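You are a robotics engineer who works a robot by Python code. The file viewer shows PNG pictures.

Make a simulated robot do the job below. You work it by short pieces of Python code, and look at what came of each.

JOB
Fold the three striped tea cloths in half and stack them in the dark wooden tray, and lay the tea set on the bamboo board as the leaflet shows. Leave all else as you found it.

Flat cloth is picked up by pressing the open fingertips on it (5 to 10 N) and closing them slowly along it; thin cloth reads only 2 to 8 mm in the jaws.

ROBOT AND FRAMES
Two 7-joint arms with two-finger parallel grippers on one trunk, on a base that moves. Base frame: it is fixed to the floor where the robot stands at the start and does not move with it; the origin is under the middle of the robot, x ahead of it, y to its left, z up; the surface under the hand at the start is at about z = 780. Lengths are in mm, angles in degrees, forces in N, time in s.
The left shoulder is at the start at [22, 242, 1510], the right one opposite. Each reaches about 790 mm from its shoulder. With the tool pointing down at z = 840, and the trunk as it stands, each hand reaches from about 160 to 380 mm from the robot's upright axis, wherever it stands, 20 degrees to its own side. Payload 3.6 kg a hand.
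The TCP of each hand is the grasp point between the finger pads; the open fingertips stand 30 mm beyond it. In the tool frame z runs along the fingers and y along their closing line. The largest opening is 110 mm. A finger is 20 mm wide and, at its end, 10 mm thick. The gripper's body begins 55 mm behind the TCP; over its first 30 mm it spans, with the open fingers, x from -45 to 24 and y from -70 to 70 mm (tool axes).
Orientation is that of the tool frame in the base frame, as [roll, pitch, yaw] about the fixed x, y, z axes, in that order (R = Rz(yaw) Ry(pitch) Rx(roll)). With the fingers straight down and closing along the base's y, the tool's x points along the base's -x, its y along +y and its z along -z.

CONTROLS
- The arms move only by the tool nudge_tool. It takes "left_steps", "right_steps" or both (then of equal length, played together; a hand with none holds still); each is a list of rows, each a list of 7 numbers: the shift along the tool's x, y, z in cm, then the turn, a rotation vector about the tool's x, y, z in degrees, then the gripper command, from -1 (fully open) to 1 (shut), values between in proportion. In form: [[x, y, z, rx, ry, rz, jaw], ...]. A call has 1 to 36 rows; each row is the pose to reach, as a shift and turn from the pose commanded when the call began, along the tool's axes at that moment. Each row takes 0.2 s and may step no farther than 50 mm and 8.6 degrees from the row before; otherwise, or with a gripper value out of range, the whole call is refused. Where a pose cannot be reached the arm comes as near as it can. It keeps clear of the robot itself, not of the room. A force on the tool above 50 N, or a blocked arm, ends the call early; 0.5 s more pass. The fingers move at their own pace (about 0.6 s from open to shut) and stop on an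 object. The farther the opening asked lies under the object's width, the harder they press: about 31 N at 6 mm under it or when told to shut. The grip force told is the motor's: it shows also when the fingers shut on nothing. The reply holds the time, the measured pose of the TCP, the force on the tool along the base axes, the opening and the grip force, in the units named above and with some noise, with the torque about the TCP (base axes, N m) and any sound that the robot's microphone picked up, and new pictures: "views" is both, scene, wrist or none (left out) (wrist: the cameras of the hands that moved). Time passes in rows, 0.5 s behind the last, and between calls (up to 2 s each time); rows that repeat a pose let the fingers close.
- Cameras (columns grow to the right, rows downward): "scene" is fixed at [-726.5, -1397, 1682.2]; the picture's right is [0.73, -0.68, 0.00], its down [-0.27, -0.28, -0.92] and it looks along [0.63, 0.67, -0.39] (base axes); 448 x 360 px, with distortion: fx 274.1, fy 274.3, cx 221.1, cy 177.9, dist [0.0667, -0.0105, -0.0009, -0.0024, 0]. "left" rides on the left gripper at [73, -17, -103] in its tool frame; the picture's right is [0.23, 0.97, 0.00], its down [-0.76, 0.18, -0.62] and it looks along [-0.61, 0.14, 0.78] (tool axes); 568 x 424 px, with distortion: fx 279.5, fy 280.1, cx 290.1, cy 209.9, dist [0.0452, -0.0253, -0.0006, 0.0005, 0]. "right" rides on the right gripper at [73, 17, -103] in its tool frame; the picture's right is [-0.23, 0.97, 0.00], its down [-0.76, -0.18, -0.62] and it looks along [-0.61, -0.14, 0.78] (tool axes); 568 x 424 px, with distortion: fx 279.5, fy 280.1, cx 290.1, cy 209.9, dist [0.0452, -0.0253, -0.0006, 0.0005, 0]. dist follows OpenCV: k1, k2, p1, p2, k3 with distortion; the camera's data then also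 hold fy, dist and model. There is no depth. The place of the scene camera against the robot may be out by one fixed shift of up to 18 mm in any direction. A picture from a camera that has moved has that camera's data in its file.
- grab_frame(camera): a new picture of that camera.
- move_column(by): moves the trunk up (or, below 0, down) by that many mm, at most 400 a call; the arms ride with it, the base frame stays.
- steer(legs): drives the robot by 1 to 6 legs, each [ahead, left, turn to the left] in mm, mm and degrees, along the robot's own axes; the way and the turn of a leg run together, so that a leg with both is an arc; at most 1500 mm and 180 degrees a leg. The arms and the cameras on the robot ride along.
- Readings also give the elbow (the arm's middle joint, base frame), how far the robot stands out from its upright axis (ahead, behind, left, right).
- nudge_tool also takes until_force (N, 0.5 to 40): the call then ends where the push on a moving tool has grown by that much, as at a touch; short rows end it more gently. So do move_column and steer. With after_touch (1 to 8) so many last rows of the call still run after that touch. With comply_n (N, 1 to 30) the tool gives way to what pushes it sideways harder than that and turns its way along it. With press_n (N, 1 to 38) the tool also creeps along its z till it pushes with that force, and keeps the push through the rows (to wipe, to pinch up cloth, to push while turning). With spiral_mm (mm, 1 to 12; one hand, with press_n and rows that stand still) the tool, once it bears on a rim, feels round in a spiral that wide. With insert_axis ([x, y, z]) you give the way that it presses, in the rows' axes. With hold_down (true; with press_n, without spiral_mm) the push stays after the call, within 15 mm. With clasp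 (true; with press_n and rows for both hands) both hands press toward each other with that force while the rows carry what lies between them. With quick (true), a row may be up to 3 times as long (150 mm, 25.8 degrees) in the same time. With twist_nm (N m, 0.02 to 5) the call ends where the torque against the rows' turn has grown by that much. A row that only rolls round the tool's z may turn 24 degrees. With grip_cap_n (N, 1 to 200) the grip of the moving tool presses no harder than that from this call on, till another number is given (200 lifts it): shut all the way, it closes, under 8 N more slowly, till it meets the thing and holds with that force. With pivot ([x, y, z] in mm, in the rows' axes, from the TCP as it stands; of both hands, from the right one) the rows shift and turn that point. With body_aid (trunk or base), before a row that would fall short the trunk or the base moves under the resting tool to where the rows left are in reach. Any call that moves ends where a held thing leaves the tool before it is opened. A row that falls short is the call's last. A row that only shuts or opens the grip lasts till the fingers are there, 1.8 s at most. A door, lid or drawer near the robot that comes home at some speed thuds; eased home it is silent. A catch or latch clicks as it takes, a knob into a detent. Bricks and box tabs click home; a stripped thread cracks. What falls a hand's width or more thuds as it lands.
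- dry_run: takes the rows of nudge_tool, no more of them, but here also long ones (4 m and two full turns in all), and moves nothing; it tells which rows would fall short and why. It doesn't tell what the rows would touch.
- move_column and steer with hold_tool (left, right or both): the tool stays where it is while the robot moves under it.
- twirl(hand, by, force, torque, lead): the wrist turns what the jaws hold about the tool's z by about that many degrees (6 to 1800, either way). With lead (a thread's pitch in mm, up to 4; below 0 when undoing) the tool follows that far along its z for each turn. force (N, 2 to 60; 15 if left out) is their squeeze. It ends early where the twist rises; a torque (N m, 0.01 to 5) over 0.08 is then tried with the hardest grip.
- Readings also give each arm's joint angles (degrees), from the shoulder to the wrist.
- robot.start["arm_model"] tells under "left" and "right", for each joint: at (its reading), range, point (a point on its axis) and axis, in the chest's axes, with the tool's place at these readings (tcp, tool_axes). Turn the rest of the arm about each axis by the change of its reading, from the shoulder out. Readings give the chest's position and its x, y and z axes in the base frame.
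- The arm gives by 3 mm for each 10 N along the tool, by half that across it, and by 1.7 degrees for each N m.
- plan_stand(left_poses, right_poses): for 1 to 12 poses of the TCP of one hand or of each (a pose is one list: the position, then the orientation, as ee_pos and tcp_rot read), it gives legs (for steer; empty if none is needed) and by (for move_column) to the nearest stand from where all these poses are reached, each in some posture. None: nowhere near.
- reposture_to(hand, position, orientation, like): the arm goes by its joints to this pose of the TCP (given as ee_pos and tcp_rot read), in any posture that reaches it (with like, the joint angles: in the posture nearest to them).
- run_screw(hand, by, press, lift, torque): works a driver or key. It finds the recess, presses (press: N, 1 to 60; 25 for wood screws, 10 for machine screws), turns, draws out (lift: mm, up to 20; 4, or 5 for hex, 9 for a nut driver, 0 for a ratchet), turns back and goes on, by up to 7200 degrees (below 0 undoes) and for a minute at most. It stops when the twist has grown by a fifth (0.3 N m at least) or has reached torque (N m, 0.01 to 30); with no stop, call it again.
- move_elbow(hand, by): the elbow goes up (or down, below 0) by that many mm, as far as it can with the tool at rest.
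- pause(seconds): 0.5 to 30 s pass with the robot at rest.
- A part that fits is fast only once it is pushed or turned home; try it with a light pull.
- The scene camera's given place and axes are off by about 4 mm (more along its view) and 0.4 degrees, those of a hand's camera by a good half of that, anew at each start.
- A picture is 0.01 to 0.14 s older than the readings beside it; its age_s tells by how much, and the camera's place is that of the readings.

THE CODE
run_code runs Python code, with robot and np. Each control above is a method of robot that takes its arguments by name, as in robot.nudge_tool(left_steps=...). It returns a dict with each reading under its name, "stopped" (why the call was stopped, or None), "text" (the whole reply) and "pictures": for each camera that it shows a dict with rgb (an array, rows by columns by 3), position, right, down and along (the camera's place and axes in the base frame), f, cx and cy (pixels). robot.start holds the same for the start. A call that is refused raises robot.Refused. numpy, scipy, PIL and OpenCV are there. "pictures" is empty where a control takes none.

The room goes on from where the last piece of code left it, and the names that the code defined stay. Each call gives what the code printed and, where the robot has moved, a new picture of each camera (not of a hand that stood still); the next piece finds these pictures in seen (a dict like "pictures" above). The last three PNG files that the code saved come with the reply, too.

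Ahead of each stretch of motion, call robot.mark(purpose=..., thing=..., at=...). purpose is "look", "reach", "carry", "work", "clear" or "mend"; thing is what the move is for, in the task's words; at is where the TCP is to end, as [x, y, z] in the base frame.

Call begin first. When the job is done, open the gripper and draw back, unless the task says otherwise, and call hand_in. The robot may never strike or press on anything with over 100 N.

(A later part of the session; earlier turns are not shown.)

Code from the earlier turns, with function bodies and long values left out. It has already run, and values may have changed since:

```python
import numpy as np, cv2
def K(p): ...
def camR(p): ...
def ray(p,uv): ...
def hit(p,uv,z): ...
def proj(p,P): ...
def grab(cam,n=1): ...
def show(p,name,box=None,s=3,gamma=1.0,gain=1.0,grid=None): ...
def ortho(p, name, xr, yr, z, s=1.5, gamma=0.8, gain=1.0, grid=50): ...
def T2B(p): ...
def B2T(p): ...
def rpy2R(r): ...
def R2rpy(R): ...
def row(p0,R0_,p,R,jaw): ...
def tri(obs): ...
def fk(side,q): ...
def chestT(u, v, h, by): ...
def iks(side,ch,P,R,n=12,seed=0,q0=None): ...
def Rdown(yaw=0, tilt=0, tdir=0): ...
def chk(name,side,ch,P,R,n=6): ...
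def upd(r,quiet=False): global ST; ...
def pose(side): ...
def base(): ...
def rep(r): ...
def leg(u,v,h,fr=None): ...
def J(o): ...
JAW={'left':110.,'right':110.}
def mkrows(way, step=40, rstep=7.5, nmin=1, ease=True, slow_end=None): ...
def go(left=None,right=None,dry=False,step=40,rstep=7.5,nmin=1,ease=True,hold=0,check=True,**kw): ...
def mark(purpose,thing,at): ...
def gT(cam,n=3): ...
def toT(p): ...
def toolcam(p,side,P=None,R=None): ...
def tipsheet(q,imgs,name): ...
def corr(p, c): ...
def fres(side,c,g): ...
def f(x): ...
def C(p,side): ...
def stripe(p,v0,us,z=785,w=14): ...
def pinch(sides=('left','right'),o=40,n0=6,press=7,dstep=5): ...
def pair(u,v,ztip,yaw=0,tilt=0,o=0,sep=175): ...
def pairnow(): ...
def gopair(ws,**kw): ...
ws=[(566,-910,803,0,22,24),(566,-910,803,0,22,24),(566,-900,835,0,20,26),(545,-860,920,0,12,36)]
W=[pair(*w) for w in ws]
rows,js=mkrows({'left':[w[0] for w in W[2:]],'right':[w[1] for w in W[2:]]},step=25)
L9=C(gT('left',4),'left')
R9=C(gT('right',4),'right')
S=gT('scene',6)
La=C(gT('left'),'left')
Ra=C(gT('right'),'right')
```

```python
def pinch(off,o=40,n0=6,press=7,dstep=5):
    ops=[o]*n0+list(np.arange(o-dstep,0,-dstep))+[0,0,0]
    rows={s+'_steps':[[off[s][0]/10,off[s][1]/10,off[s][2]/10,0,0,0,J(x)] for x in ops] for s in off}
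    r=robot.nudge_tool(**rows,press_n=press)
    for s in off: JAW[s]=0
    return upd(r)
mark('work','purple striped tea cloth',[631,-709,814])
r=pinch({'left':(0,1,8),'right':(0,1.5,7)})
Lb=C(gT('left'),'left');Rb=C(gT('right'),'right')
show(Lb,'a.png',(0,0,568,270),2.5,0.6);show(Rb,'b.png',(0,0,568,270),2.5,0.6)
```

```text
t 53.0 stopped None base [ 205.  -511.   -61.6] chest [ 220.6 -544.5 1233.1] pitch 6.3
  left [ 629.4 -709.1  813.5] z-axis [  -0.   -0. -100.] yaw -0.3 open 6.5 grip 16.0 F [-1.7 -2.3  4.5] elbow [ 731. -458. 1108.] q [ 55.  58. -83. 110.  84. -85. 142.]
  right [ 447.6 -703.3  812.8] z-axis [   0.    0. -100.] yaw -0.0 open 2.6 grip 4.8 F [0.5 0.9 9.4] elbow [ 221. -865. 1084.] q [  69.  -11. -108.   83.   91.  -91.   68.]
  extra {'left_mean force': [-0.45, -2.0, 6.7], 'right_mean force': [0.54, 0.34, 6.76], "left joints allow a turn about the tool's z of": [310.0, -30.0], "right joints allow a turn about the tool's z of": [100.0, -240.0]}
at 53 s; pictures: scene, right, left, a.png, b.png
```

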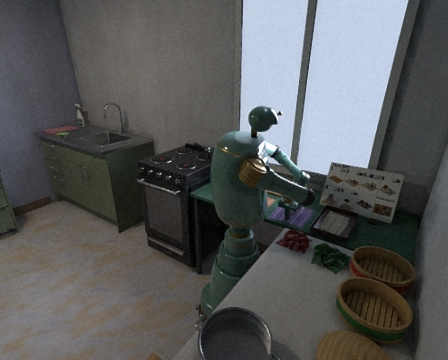

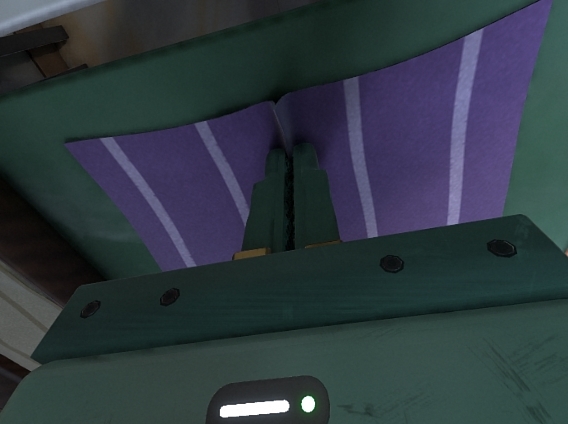

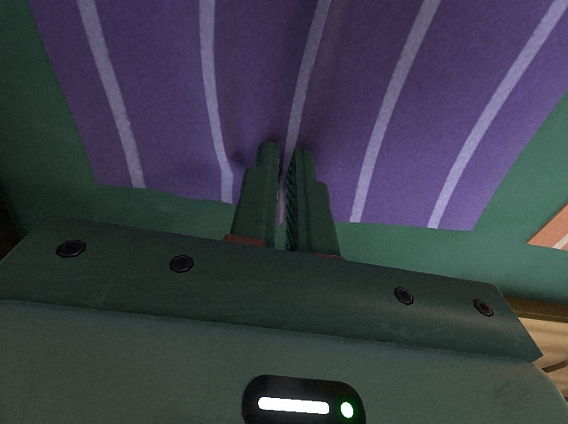

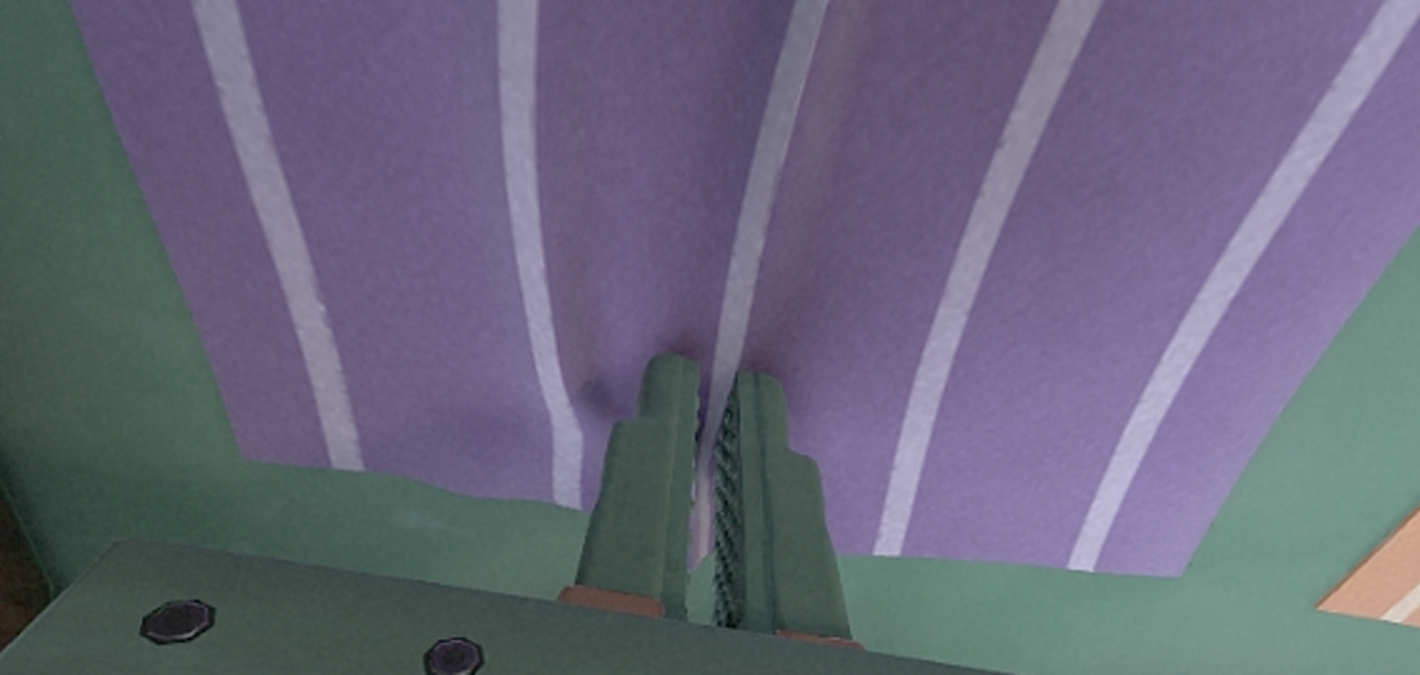

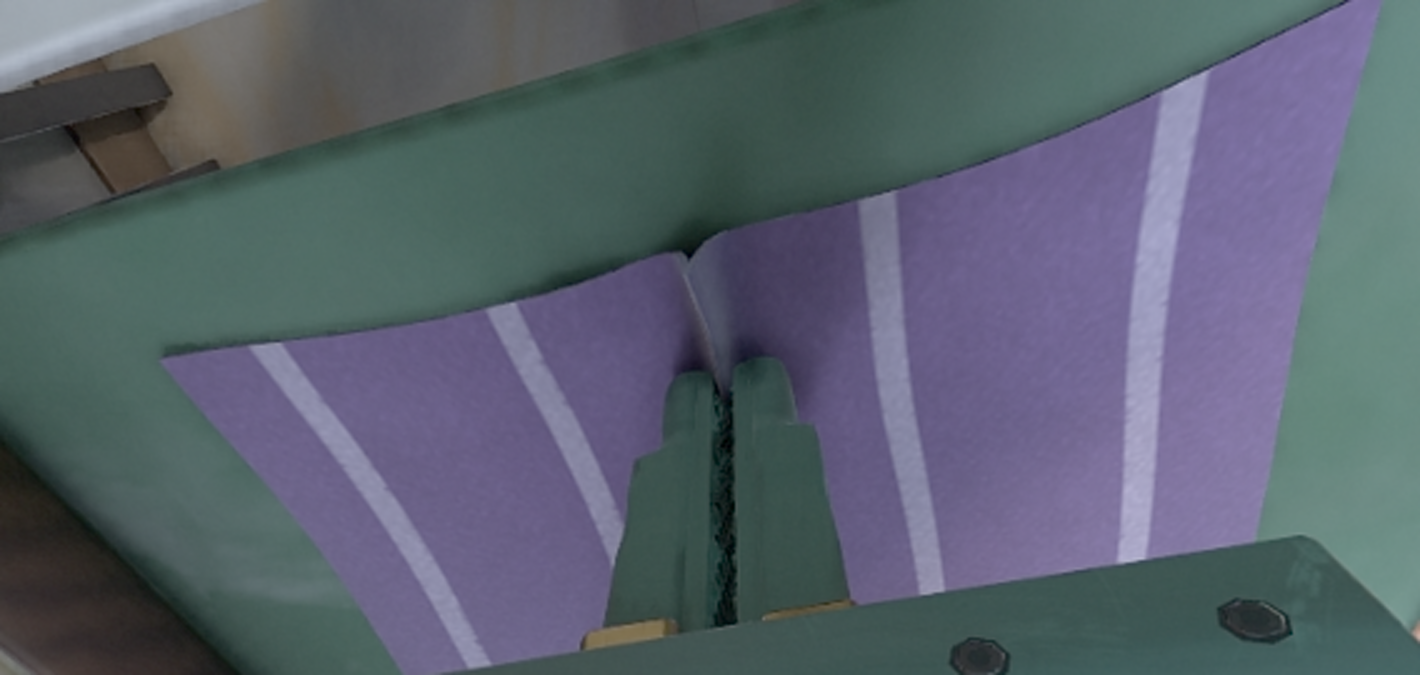

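```python
c,yw,sep=pairnow();print(c,yw,sep)
mark('carry','purple striped tea cloth',[654,-898,835])
ws=[(c[0],c[1],820,yw/2,0,0,sep),(c[0],c[1]-3,900,0,0,0,sep),(c[0]+4,c[1]-50,945,0,4,0,sep),(555,-920,948,0,18,0,sep),(563,-1075,935,0,30,0,sep)]
r=gopair(ws,step=22)
S=gT('scene',6);show(S,'c.png',(280,140,410,250),9,0.6)
```

```text
[ 538.5 -706.2  783.2] -1.8985176340465728 181.67653510488987
t 58.7 stopped None base [ 205.  -511.   -61.6] chest [ 221.5 -545.1 1233.1] pitch 6.3
  left [  655.3 -1061.6   955.4] z-axis [  0. -49. -87.] yaw 0.1 open 2.2 grip 3.2 F [-2.1  1.6 -0.7] elbow [ 629. -679. 1136.] q [ 76.  14. -66.  47.  83. -71. 110.]
  right [  471.2 -1061.9   957.9] z-axis [ -1. -50. -87.] yaw -0.3 open 2.4 grip 5.1 F [ 1.7  0.6 -0.2] elbow [ 190. -934. 1182.] q [ 88.   0. -98.  60.  86. -96.  34.]
  extra {"left joints allow a turn about the tool's z of": [280.0, -60.0], "right joints allow a turn about the tool's z of": [140.0, -200.0]}
at 59 s; pictures: scene, right, left, c.png
```

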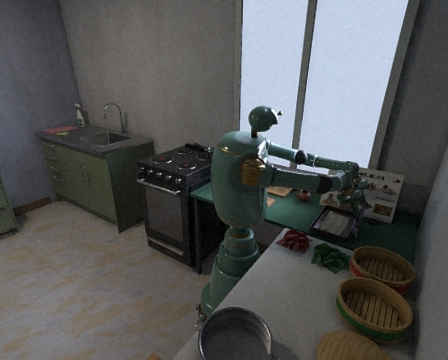

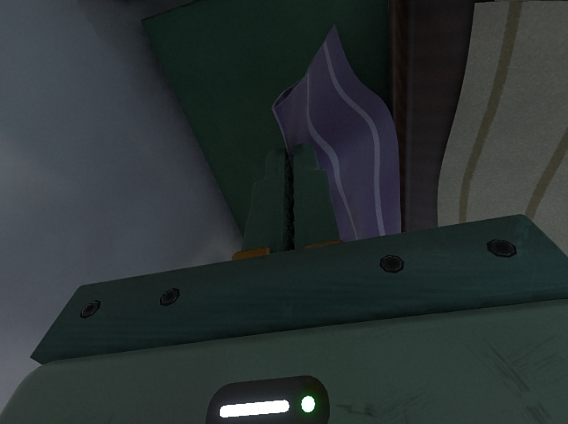

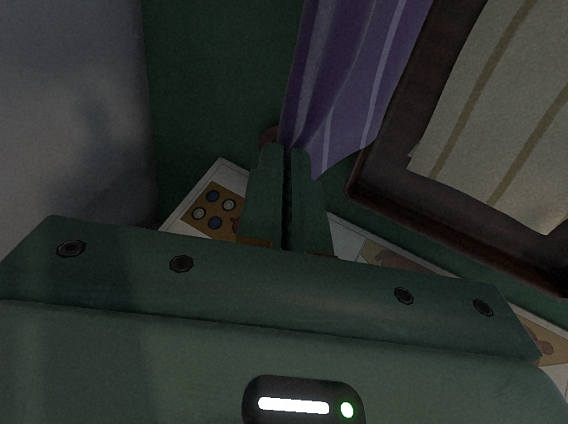

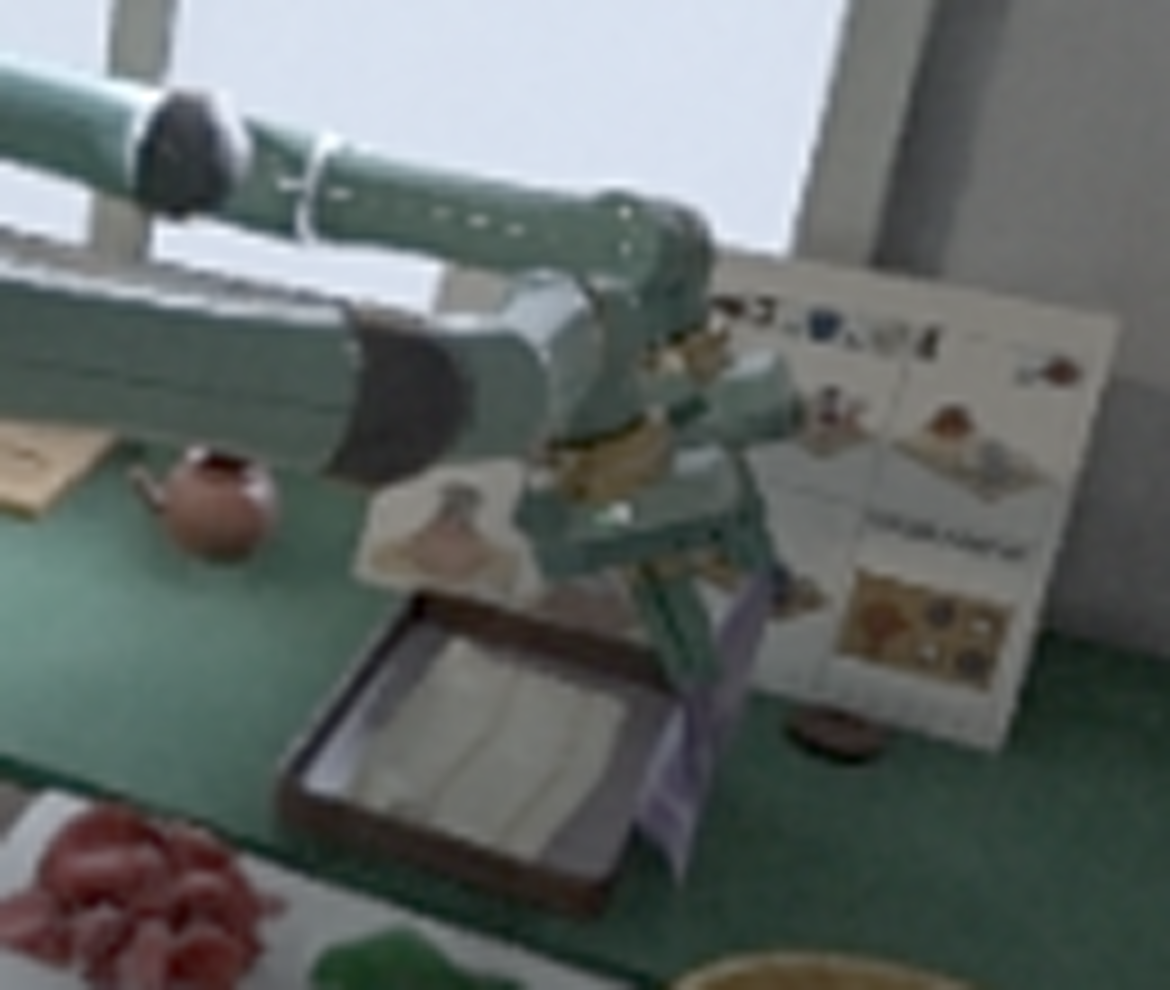

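```python
Lc=C(gT('left',6),'left');Rc=C(gT('right',6),'right')
ortho(Lc,'a.png',(520,760),(-1160,-880),816,4,0.5,grid=20)
ortho(Rc,'b.png',(380,640),(-1160,-880),816,4,0.5,grid=20)
```

```text
at 59 s; pictures: a.png, b.png
```

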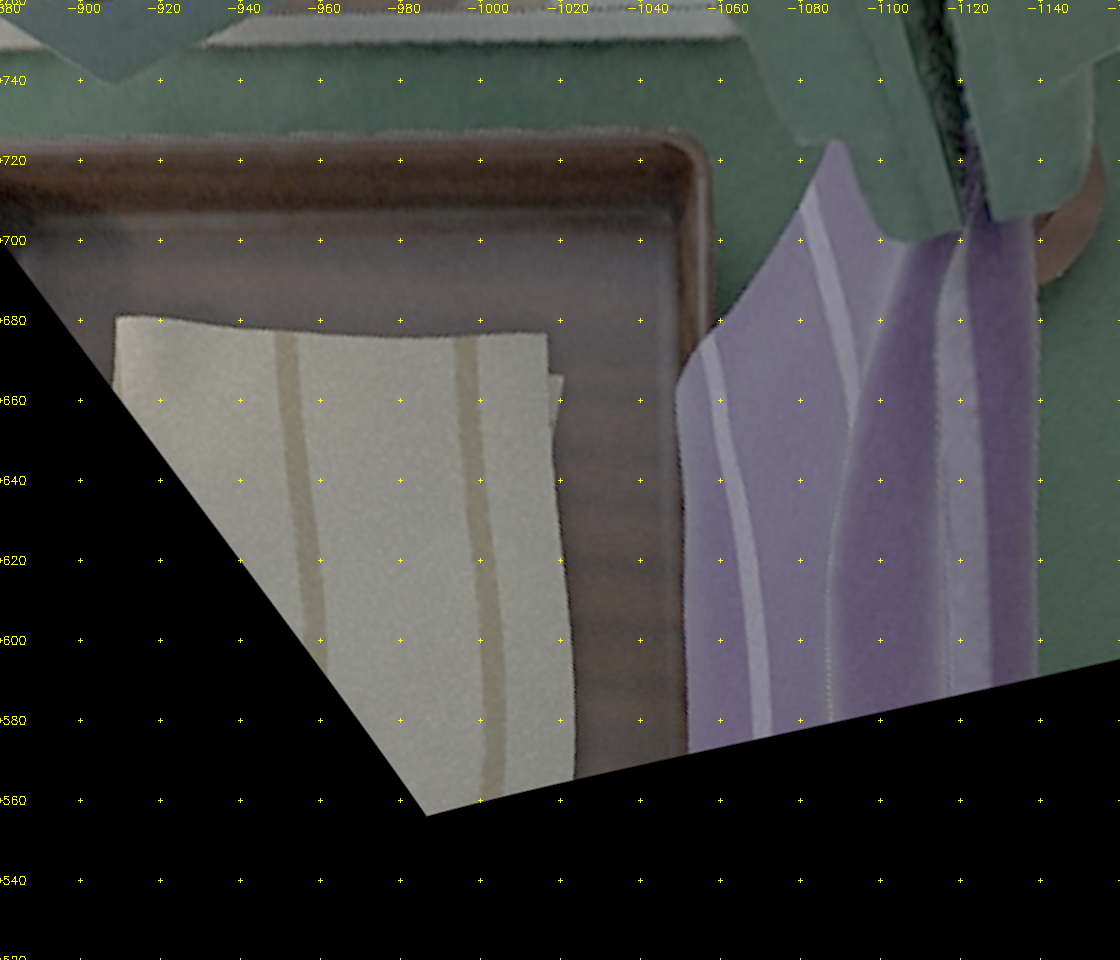

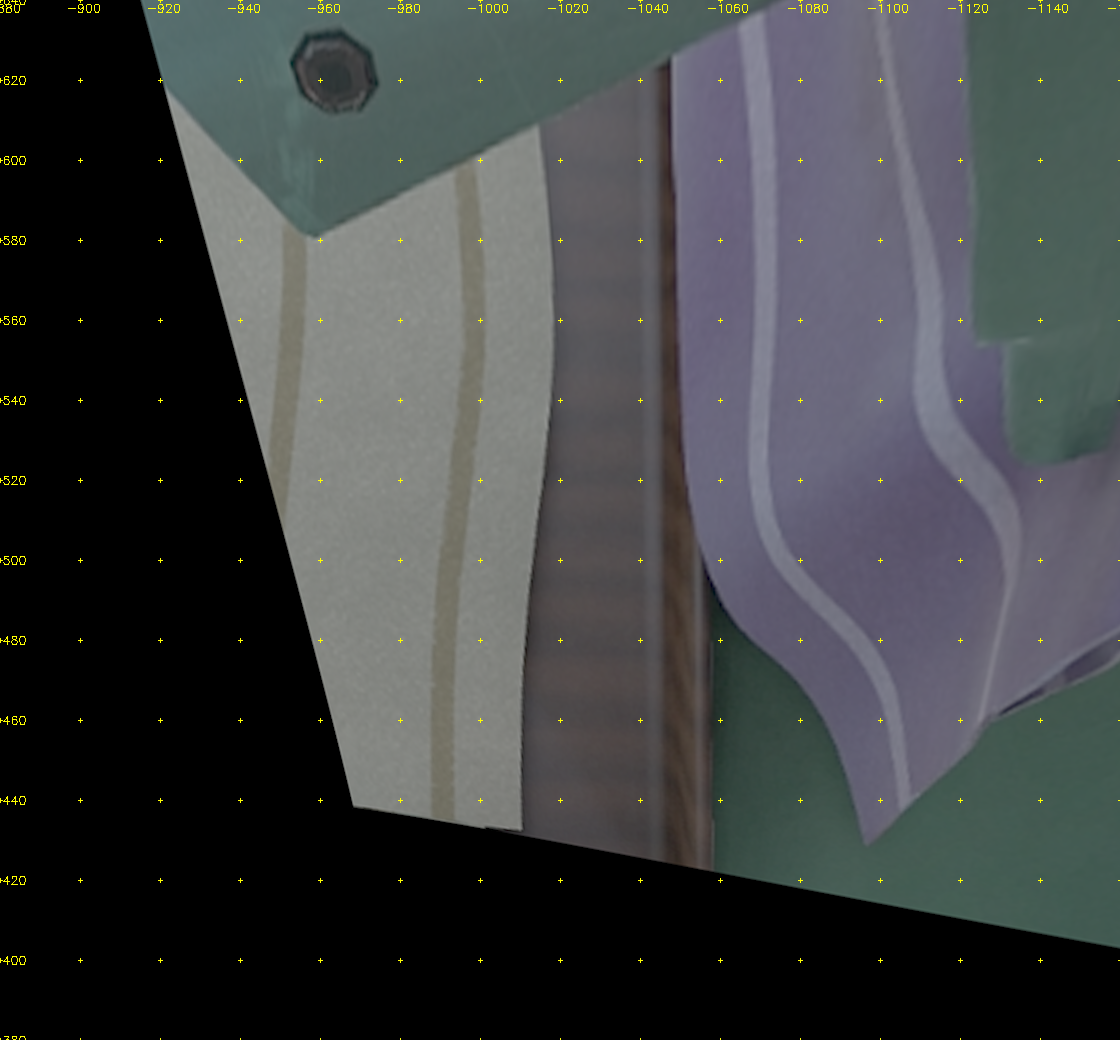

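```python
mark('mend','purple striped tea cloth',[654,-1073,975])
r=gopair([(563,-1080,945,0,30,0,182),(563,-1090,948,0,31,0,182)],step=12)
Lc=C(gT('left',6),'left');Rc=C(gT('right',6),'right')
ortho(Lc,'a.png',(520,760),(-1180,-900),825,3,0.5,grid=20)
ortho(Rc,'b.png',(380,640),(-1180,-900),825,3,0.5,grid=20)
```

```text
t 60.5 stopped None base [ 205.  -511.   -61.6] chest [ 221.5 -545.  1233.1] pitch 6.3
  left [  653.9 -1073.7   973.6] z-axis [  0. -52. -86.] yaw 0.1 open 2.2 grip 3.1 F [-1.   1.9 -0.9] elbow [ 624. -688. 1144.] q [ 78.  13. -65.  45.  82. -71. 109.]
  right [  472.3 -1073.6   973.7] z-axis [  0. -52. -86.] yaw 0.2 open 2.4 grip 4.5 F [0.3 1.  0. ] elbow [ 190. -935. 1189.] q [ 89.   0. -98.  59.  85. -96.  32.]
  extra {"left joints allow a turn about the tool's z of": [280.0, -60.0], "right joints allow a turn about the tool's z of": [140.0, -200.0]}
at 61 s; pictures: scene, right, left, a.png, b.png
```

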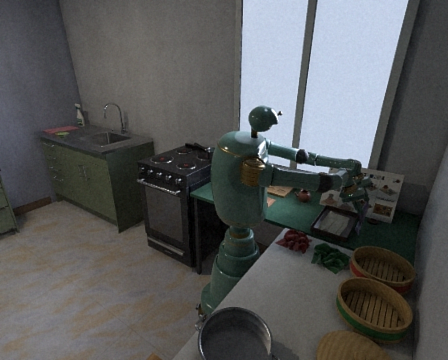

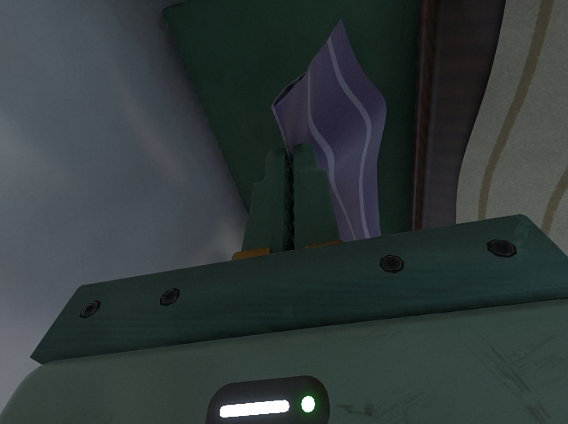

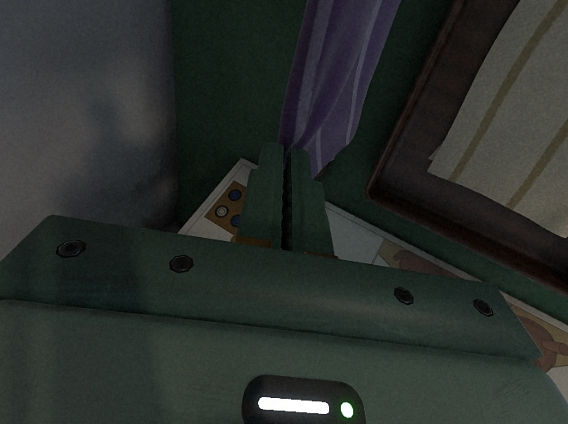

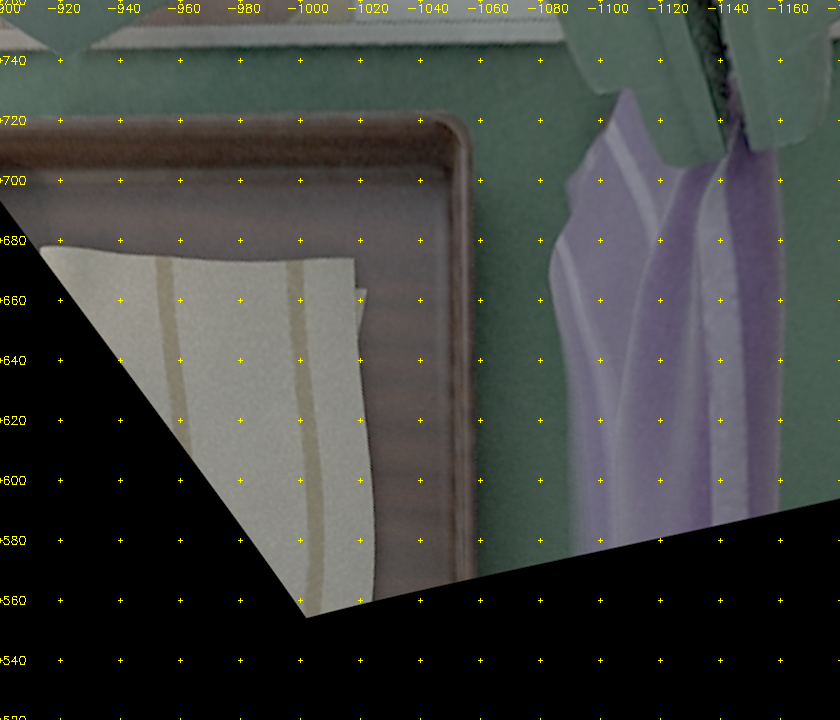

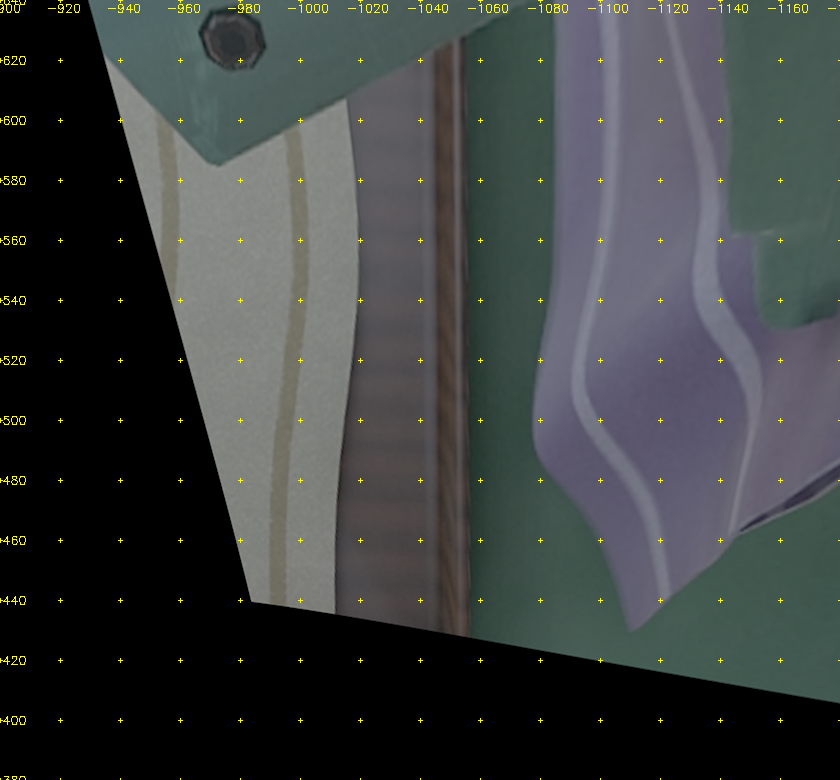

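```python
mark('carry','purple striped tea cloth',[654,-898,836])
ws=[(563,-1084,915,0,30,0,182),(563,-1062,900,0,30,0,182),(563,-1020,883,0,30,0,182),(563,-980,857,0,28,0,182),(563,-945,830,0,25,0,182),(563,-910,808,0,22,0,182)]
r=gopair(ws,step=12)
Ld=C(gT('left',4),'left');Rd=C(gT('right',4),'right')
ortho(Ld,'a.png',(540,760),(-1100,-840),795,4,0.5,grid=20)
ortho(Rd,'b.png',(380,620),(-1100,-840),795,4,0.5,grid=20)
```

```text
t 65.8 stopped None base [ 205.  -511.   -61.6] chest [ 221.7 -544.7 1233.5] pitch 6.3
  left [ 654.8 -898.8  834.8] z-axis [ -0. -38. -93.] yaw -0.2 open 2.2 grip 3.0 F [-0.8  1.2 -0.4] elbow [ 695. -547. 1076.] q [ 58.  39. -71.  83.  74. -68. 124.]
  right [ 472.2 -899.3  834.6] z-axis [ -0. -38. -93.] yaw -0.2 open 2.4 grip 4.4 F [0.6 0.3 0.1] elbow [ 208. -894. 1110.] q [  74.   -7. -105.   69.   81.  -96.   55.]
  extra {"left joints allow a turn about the tool's z of": [300.0, -50.0], "right joints allow a turn about the tool's z of": [120.0, -220.0]}
at 66 s; pictures: scene, right, left, a.png, b.png
```

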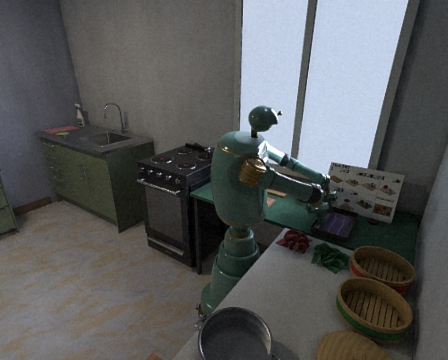

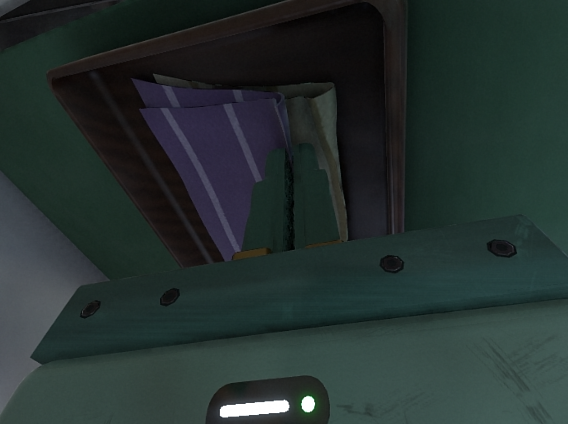

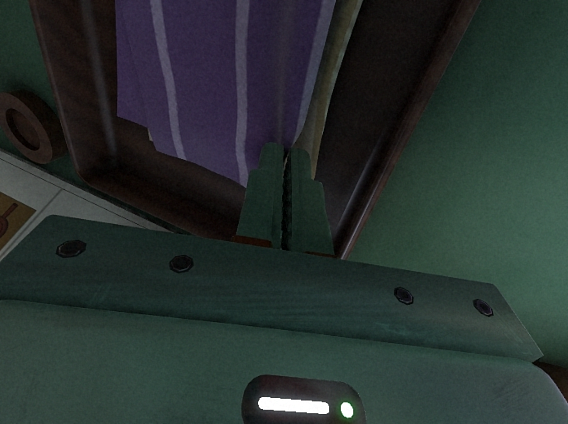

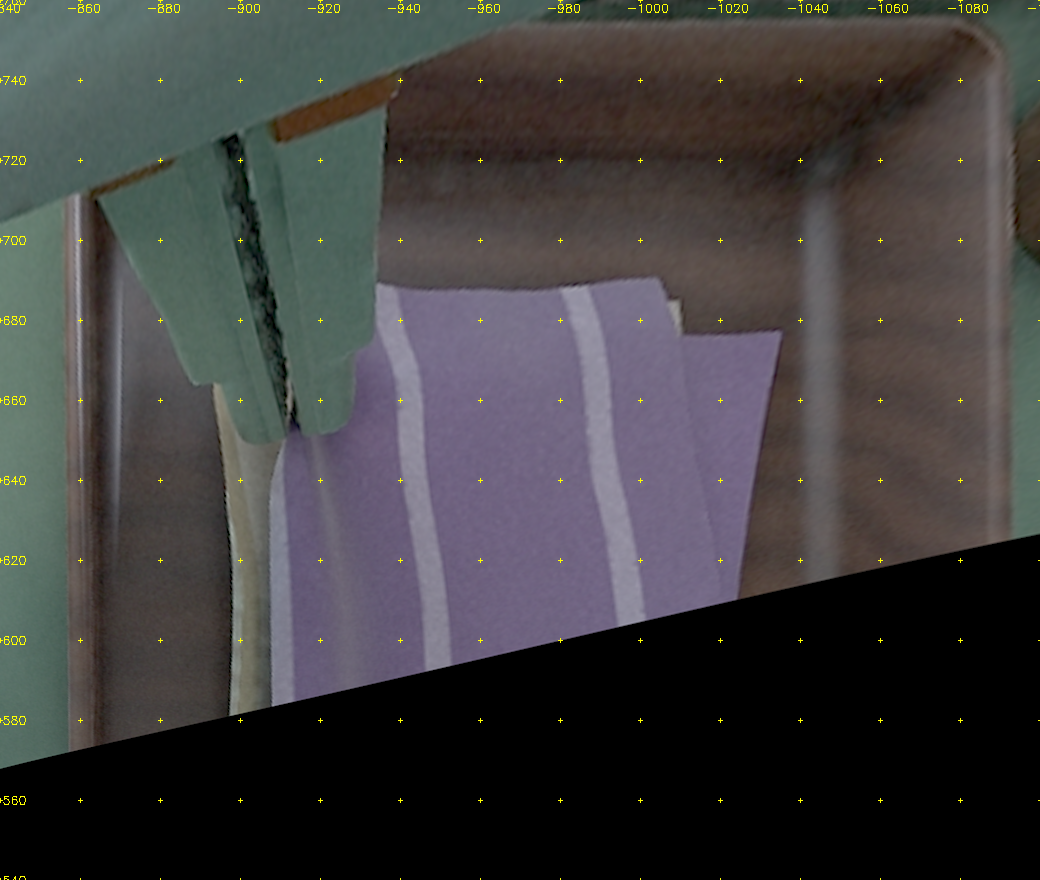

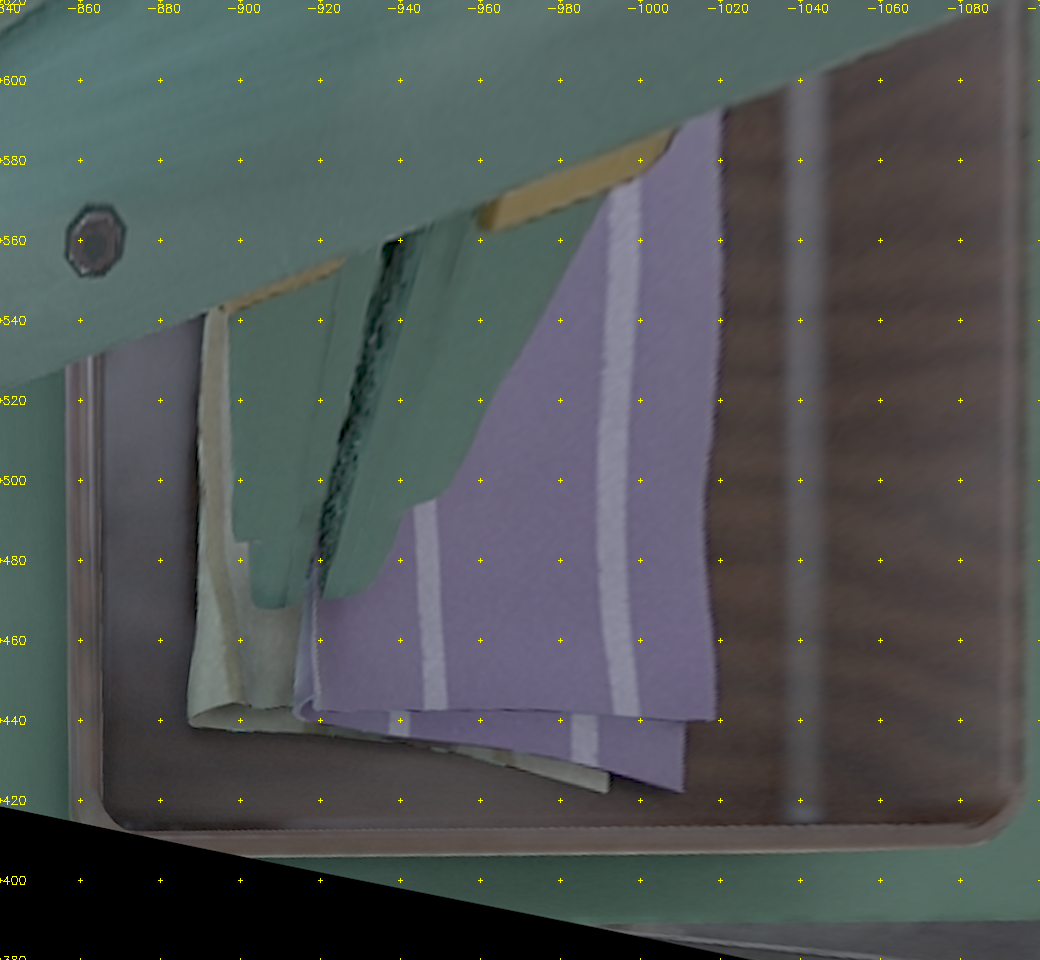

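```python
def release(ws,o=24):
    W=[pair(*w) for w in ws]
    rows,js=mkrows({'left':[w[0] for w in W],'right':[w[1] for w in W]},step=25)
    for k in rows:
        for q in rows[k]: q[6]=min(q[6],J(o))
        rows[k]=[[0,0,0,0,0,0,J(o)]]+rows[k]
    r=upd(robot.nudge_tool(**rows));JAW.update(js);return r
mark('clear','purple striped tea cloth',[640,-870,925])
r=release([(563,-900,840,0,20,26,182),(550,-880,895,0,14,40,182)])
Le=C(gT('left',4),'left');Re=C(gT('right',4),'right')
ortho(Le,'a.png',(540,760),(-1100,-840),795,4,0.5,grid=20)
ortho(Re,'b.png',(380,700),(-1100,-840),795,4,0.5,grid=20)
```

```text
t 67.7 stopped None base [ 205.  -511.   -61.6] chest [ 221.4 -544.4 1234.4] pitch 6.2
  left [ 640.3 -873.3  924.4] z-axis [  0. -24. -97.] yaw -0.0 open 40.3 grip 0.1 F [-0.2  0.9 -0.5] elbow [ 718. -550. 1125.] q [ 68.  43. -74.  96.  91. -91. 139.]
  right [ 459.  -872.5  924.8] z-axis [  0. -24. -97.] yaw -0.1 open 40.3 grip 0.0 F [ 0.1 -0.   0.1] elbow [ 192. -926. 1159.] q [  83.   -1.  -98.   85.   99. -106.   62.]
  extra {"left joints allow a turn about the tool's z of": [310.0, -30.0], "right joints allow a turn about the tool's z of": [110.0, -230.0]}
at 68 s; pictures: scene, right, left, a.png, b.png
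```

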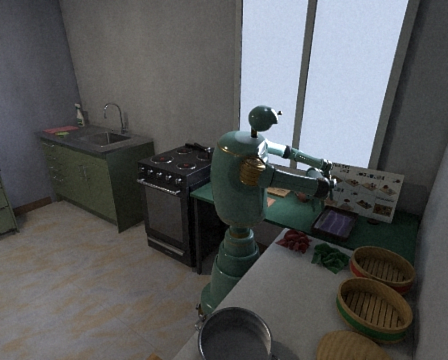

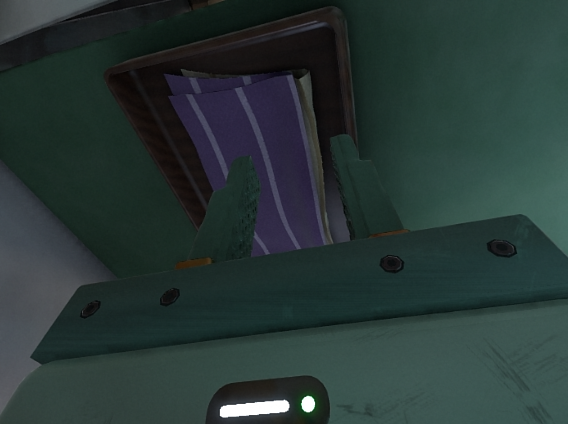

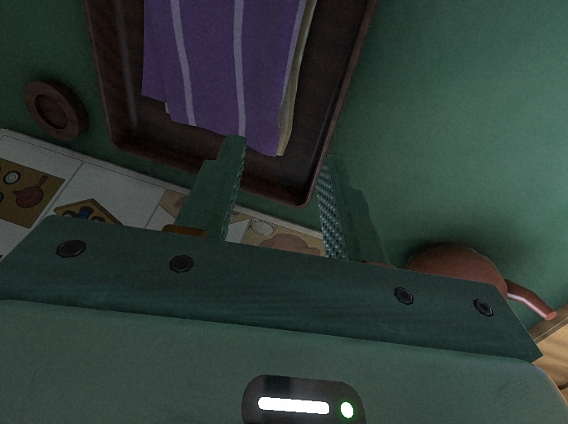

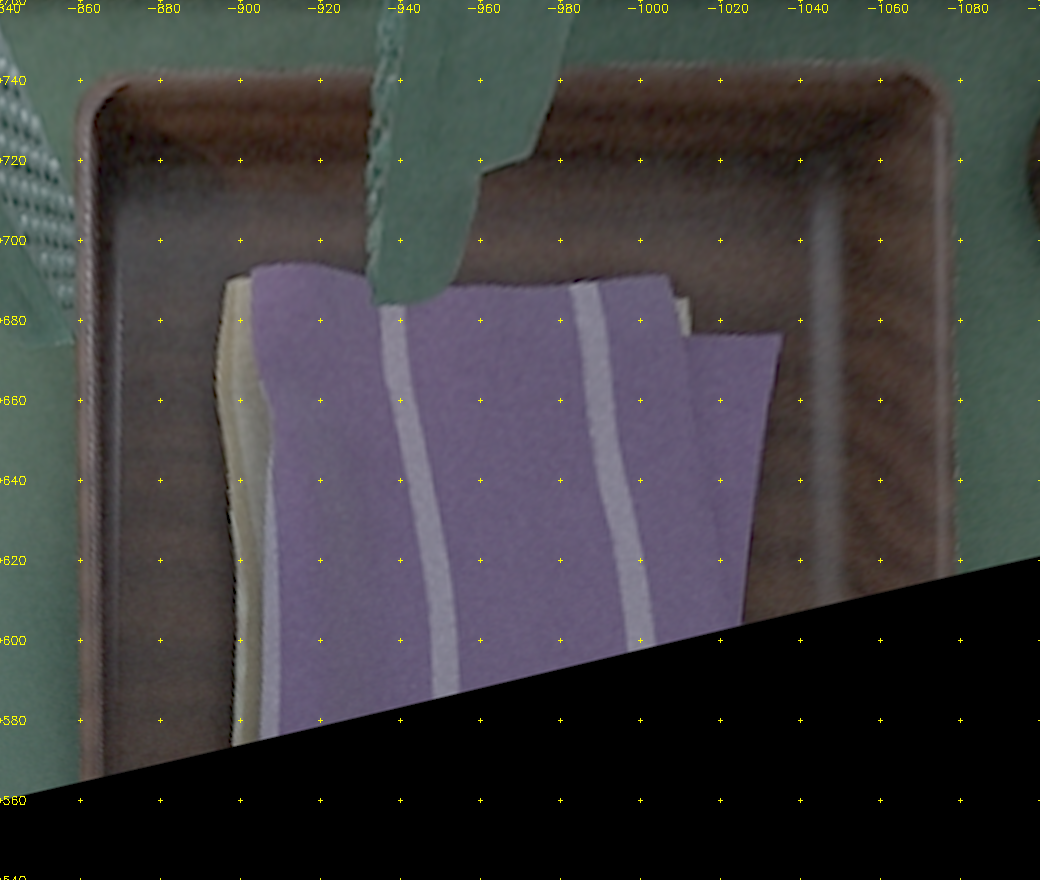

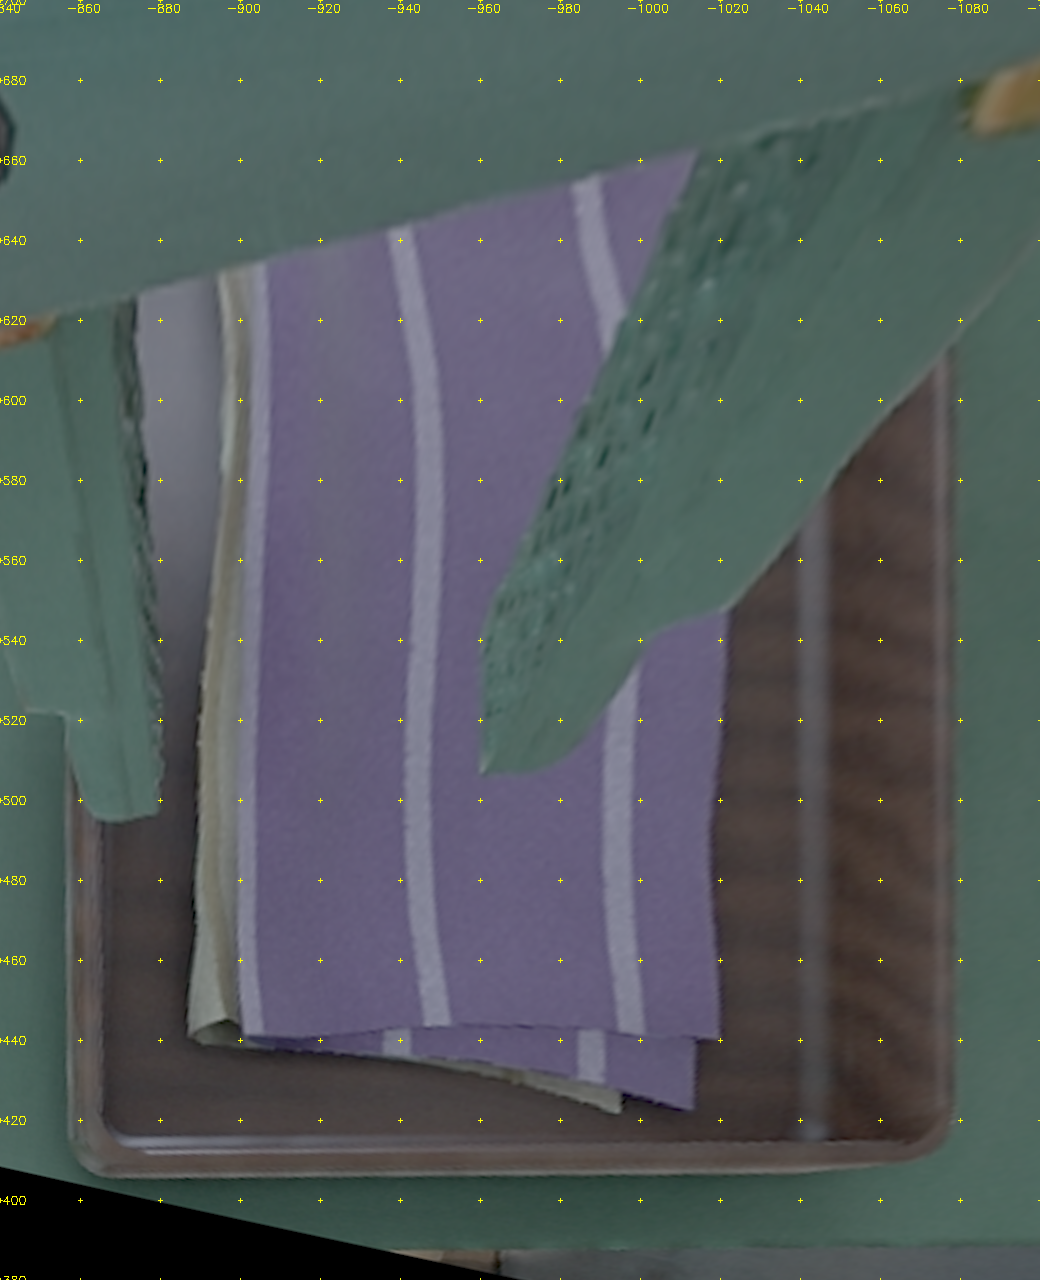

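```python
def tipP(u,v,z,R): return np.array([u,v,z],float)-30*R[:,2]
Rm=Rdown(0,20,-90)
mark('mend','purple striped tea cloth',tipP(666,-1005,798,Rm))
r=go(left=[(tipP(668,-965,840,Rm),Rm,8),(tipP(672,-985,808,Rm),Rm,5)],step=25)
r=go(left=[(tipP(672,-985,786,Rm),Rm,5)],step=2,ease=False,until_force=1.5,check=False)
print(pose('left')[0]+30*pose('left')[1][:,2])
```

```text
t 69.7 stopped None base [ 205.  -511.   -61.6] chest [ 221.5 -544.4 1234.5] pitch 6.2
  left [ 671.7 -974.2  836. ] z-axis [  0. -34. -94.] yaw 0.1 open 4.8 grip 0.1 F [-0.8  1.3 -0.5] elbow [ 650. -629. 1084.] q [ 64.  23. -69.  55.  81. -69. 110.]
  right [ 459.2 -872.2  924.5] z-axis [  0. -24. -97.] yaw -0.1 open 40.3 grip 0.0 F [0.  0.2 0.2] elbow [ 192. -926. 1159.] q [  83.   -1.  -98.   85.   99. -106.   62.]
  extra {"left joints allow a turn about the tool's z of": [280.0, -60.0]}
t 71.7 stopped stopped in row 7 (left hand): the force on the tool changed by as much as was asked; the commanded pose now lies on the row's line, as far along as the tool got base [ 205.  -511.   -61.6] chest [ 221.3 -544.4 1234.5] pitch 6.2
  left [ 671.6 -975.3  825.3] z-axis [  0. -34. -94.] yaw 0.1 open 4.8 grip 0.0 F [-0.5  1.1  0.4] elbow [ 644. -631. 1080.] q [ 64.  21. -69.  52.  80. -67. 108.]
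  right [ 459.1 -872.4  924.5] z-axis [  0. -24. -97.] yaw -0.1 open 40.3 grip 0.1 F [-0.1  0.2  0.2] elbow [ 192. -926. 1159.] q [  83.   -1.  -98.   85.   99. -106.   62.]
  extra {"left joints allow a turn about the tool's z of": [280.0, -60.0], 'stopped in row 7 (left hand)': "the force on the tool changed by as much as was asked; the commanded pose now lies on the row's line, as far along as the tool got"}
[ 671.7 -985.6  797.1]
at 72 s; pictures: scene, left
```

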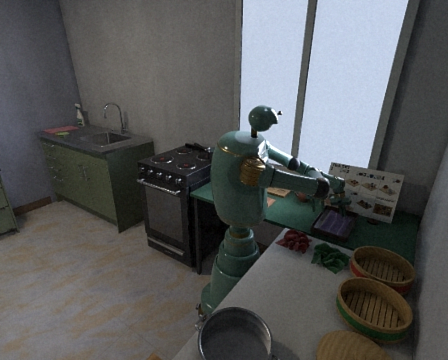

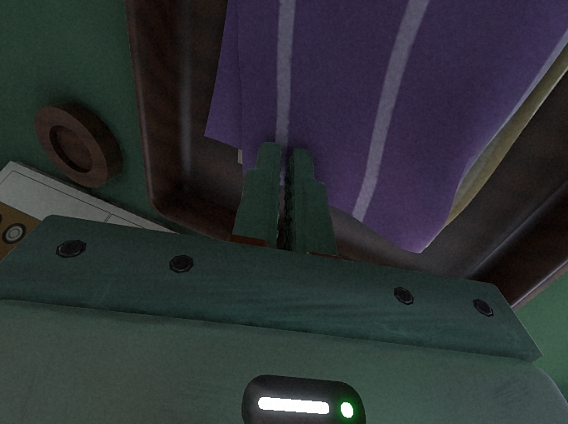

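```python
P,R=pose('left')
r=go(left=[(P+[-4,-13,-0.3],R,5)],step=3,check=False)
Lf=C(gT('left',4),'left')
ortho(Lf,'a.png',(540,760),(-1100,-840),794,4,0.5,grid=20)
```

```text
t 73.2 stopped None base [ 205.  -511.   -61.6] chest [ 221.4 -544.3 1234.5] pitch 6.2
  left [ 667.8 -987.8  825. ] z-axis [  0. -34. -94.] yaw 0.1 open 4.8 grip 0.0 F [-0.3  1.4  1.1] elbow [ 632. -645. 1082.] q [ 65.  18. -69.  47.  80. -67. 106.]
  right [ 459.1 -872.3  924.5] z-axis [  0. -24. -97.] yaw -0.1 open 40.3 grip 0.1 F [0.  0.2 0.3] elbow [ 192. -926. 1159.] q [  83.   -1.  -98.   85.   99. -106.   62.]
  extra {"left joints allow a turn about the tool's z of": [270.0, -70.0]}
at 73 s; pictures: scene, left, a.png
```

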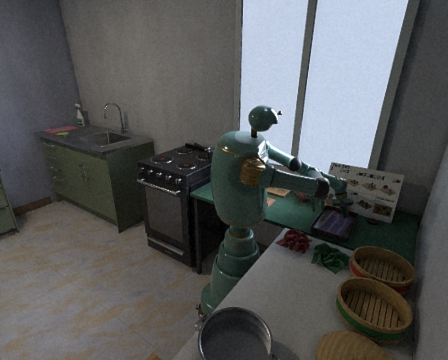

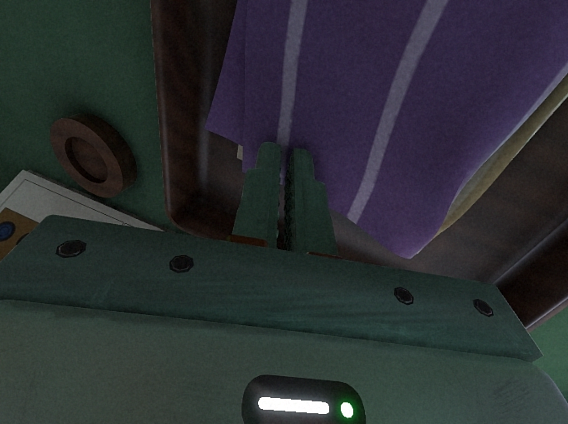

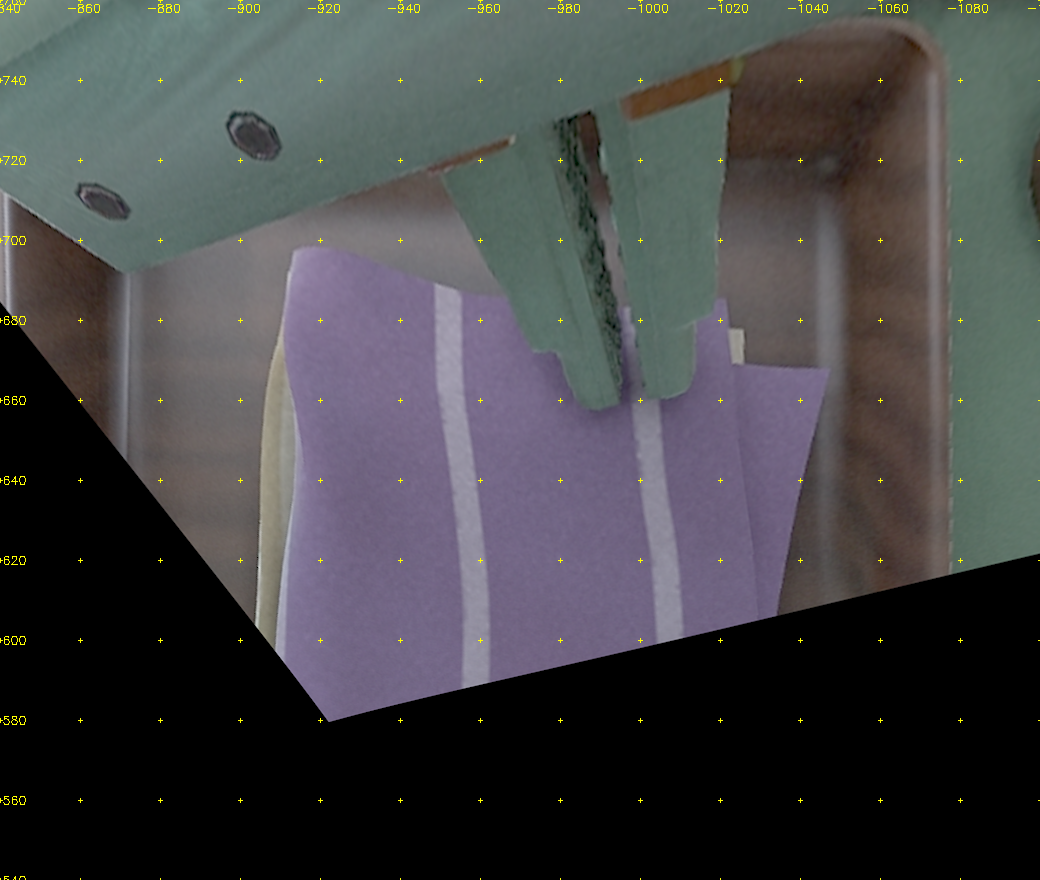

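```python
P,R=pose('left')
r=go(left=[(P+[4,13,-0.2],R,5)],step=4,check=False)
mark('clear','purple striped tea cloth',[640,-873,925])
w=pair(550,-880,895,0,14,40,182)
P,R=pose('left')
r=go(left=[(P+[0,4,25],R,10),w[0]],step=30)
Lf=C(gT('left',4),'left');Rf=C(gT('right',4),'right')
ortho(Lf,'a.png',(540,760),(-1100,-840),795,3,0.5,grid=20)
ortho(Rf,'b.png',(380,700),(-1100,-840),795,3,0.5,grid=20)
```

```text
t 74.3 stopped None base [ 205.  -511.   -61.6] chest [ 221.3 -544.4 1234.4] pitch 6.2
  left [ 671.8 -975.1  825.5] z-axis [  0. -34. -94.] yaw 0.1 open 4.8 grip 0.0 F [-0.7  0.4  1. ] elbow [ 644. -631. 1079.] q [ 64.  22. -69.  52.  80. -68. 108.]
  right [ 459.1 -872.4  924.5] z-axis [  0. -24. -97.] yaw -0.1 open 40.3 grip 0.1 F [0.  0.2 0.2] elbow [ 192. -926. 1159.] q [  83.   -1.  -98.   85.   99. -106.   62.]
  extra {"left joints allow a turn about the tool's z of": [280.0, -60.0]}
t 76.0 stopped None base [ 205.  -511.   -61.6] chest [ 221.5 -544.5 1234.4] pitch 6.2
  left [ 642.  -872.2  923.4] z-axis [ -0. -25. -97.] yaw -0.0 open 39.6 grip 0.1 F [-0.3  0.7 -0.5] elbow [ 717. -545. 1117.] q [ 66.  43. -70.  96.  91. -92. 138.]
  right [ 459.1 -872.4  924.4] z-axis [  0. -24. -97.] yaw -0.1 open 40.3 grip 0.0 F [ 0.1 -0.   0.2] elbow [ 192. -926. 1159.] q [  83.   -1.  -98.   85.   99. -106.   62.]
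  extra {"left joints allow a turn about the tool's z of": [310.0, -30.0]}
at 76 s; pictures: scene, left, a.png, b.png
```

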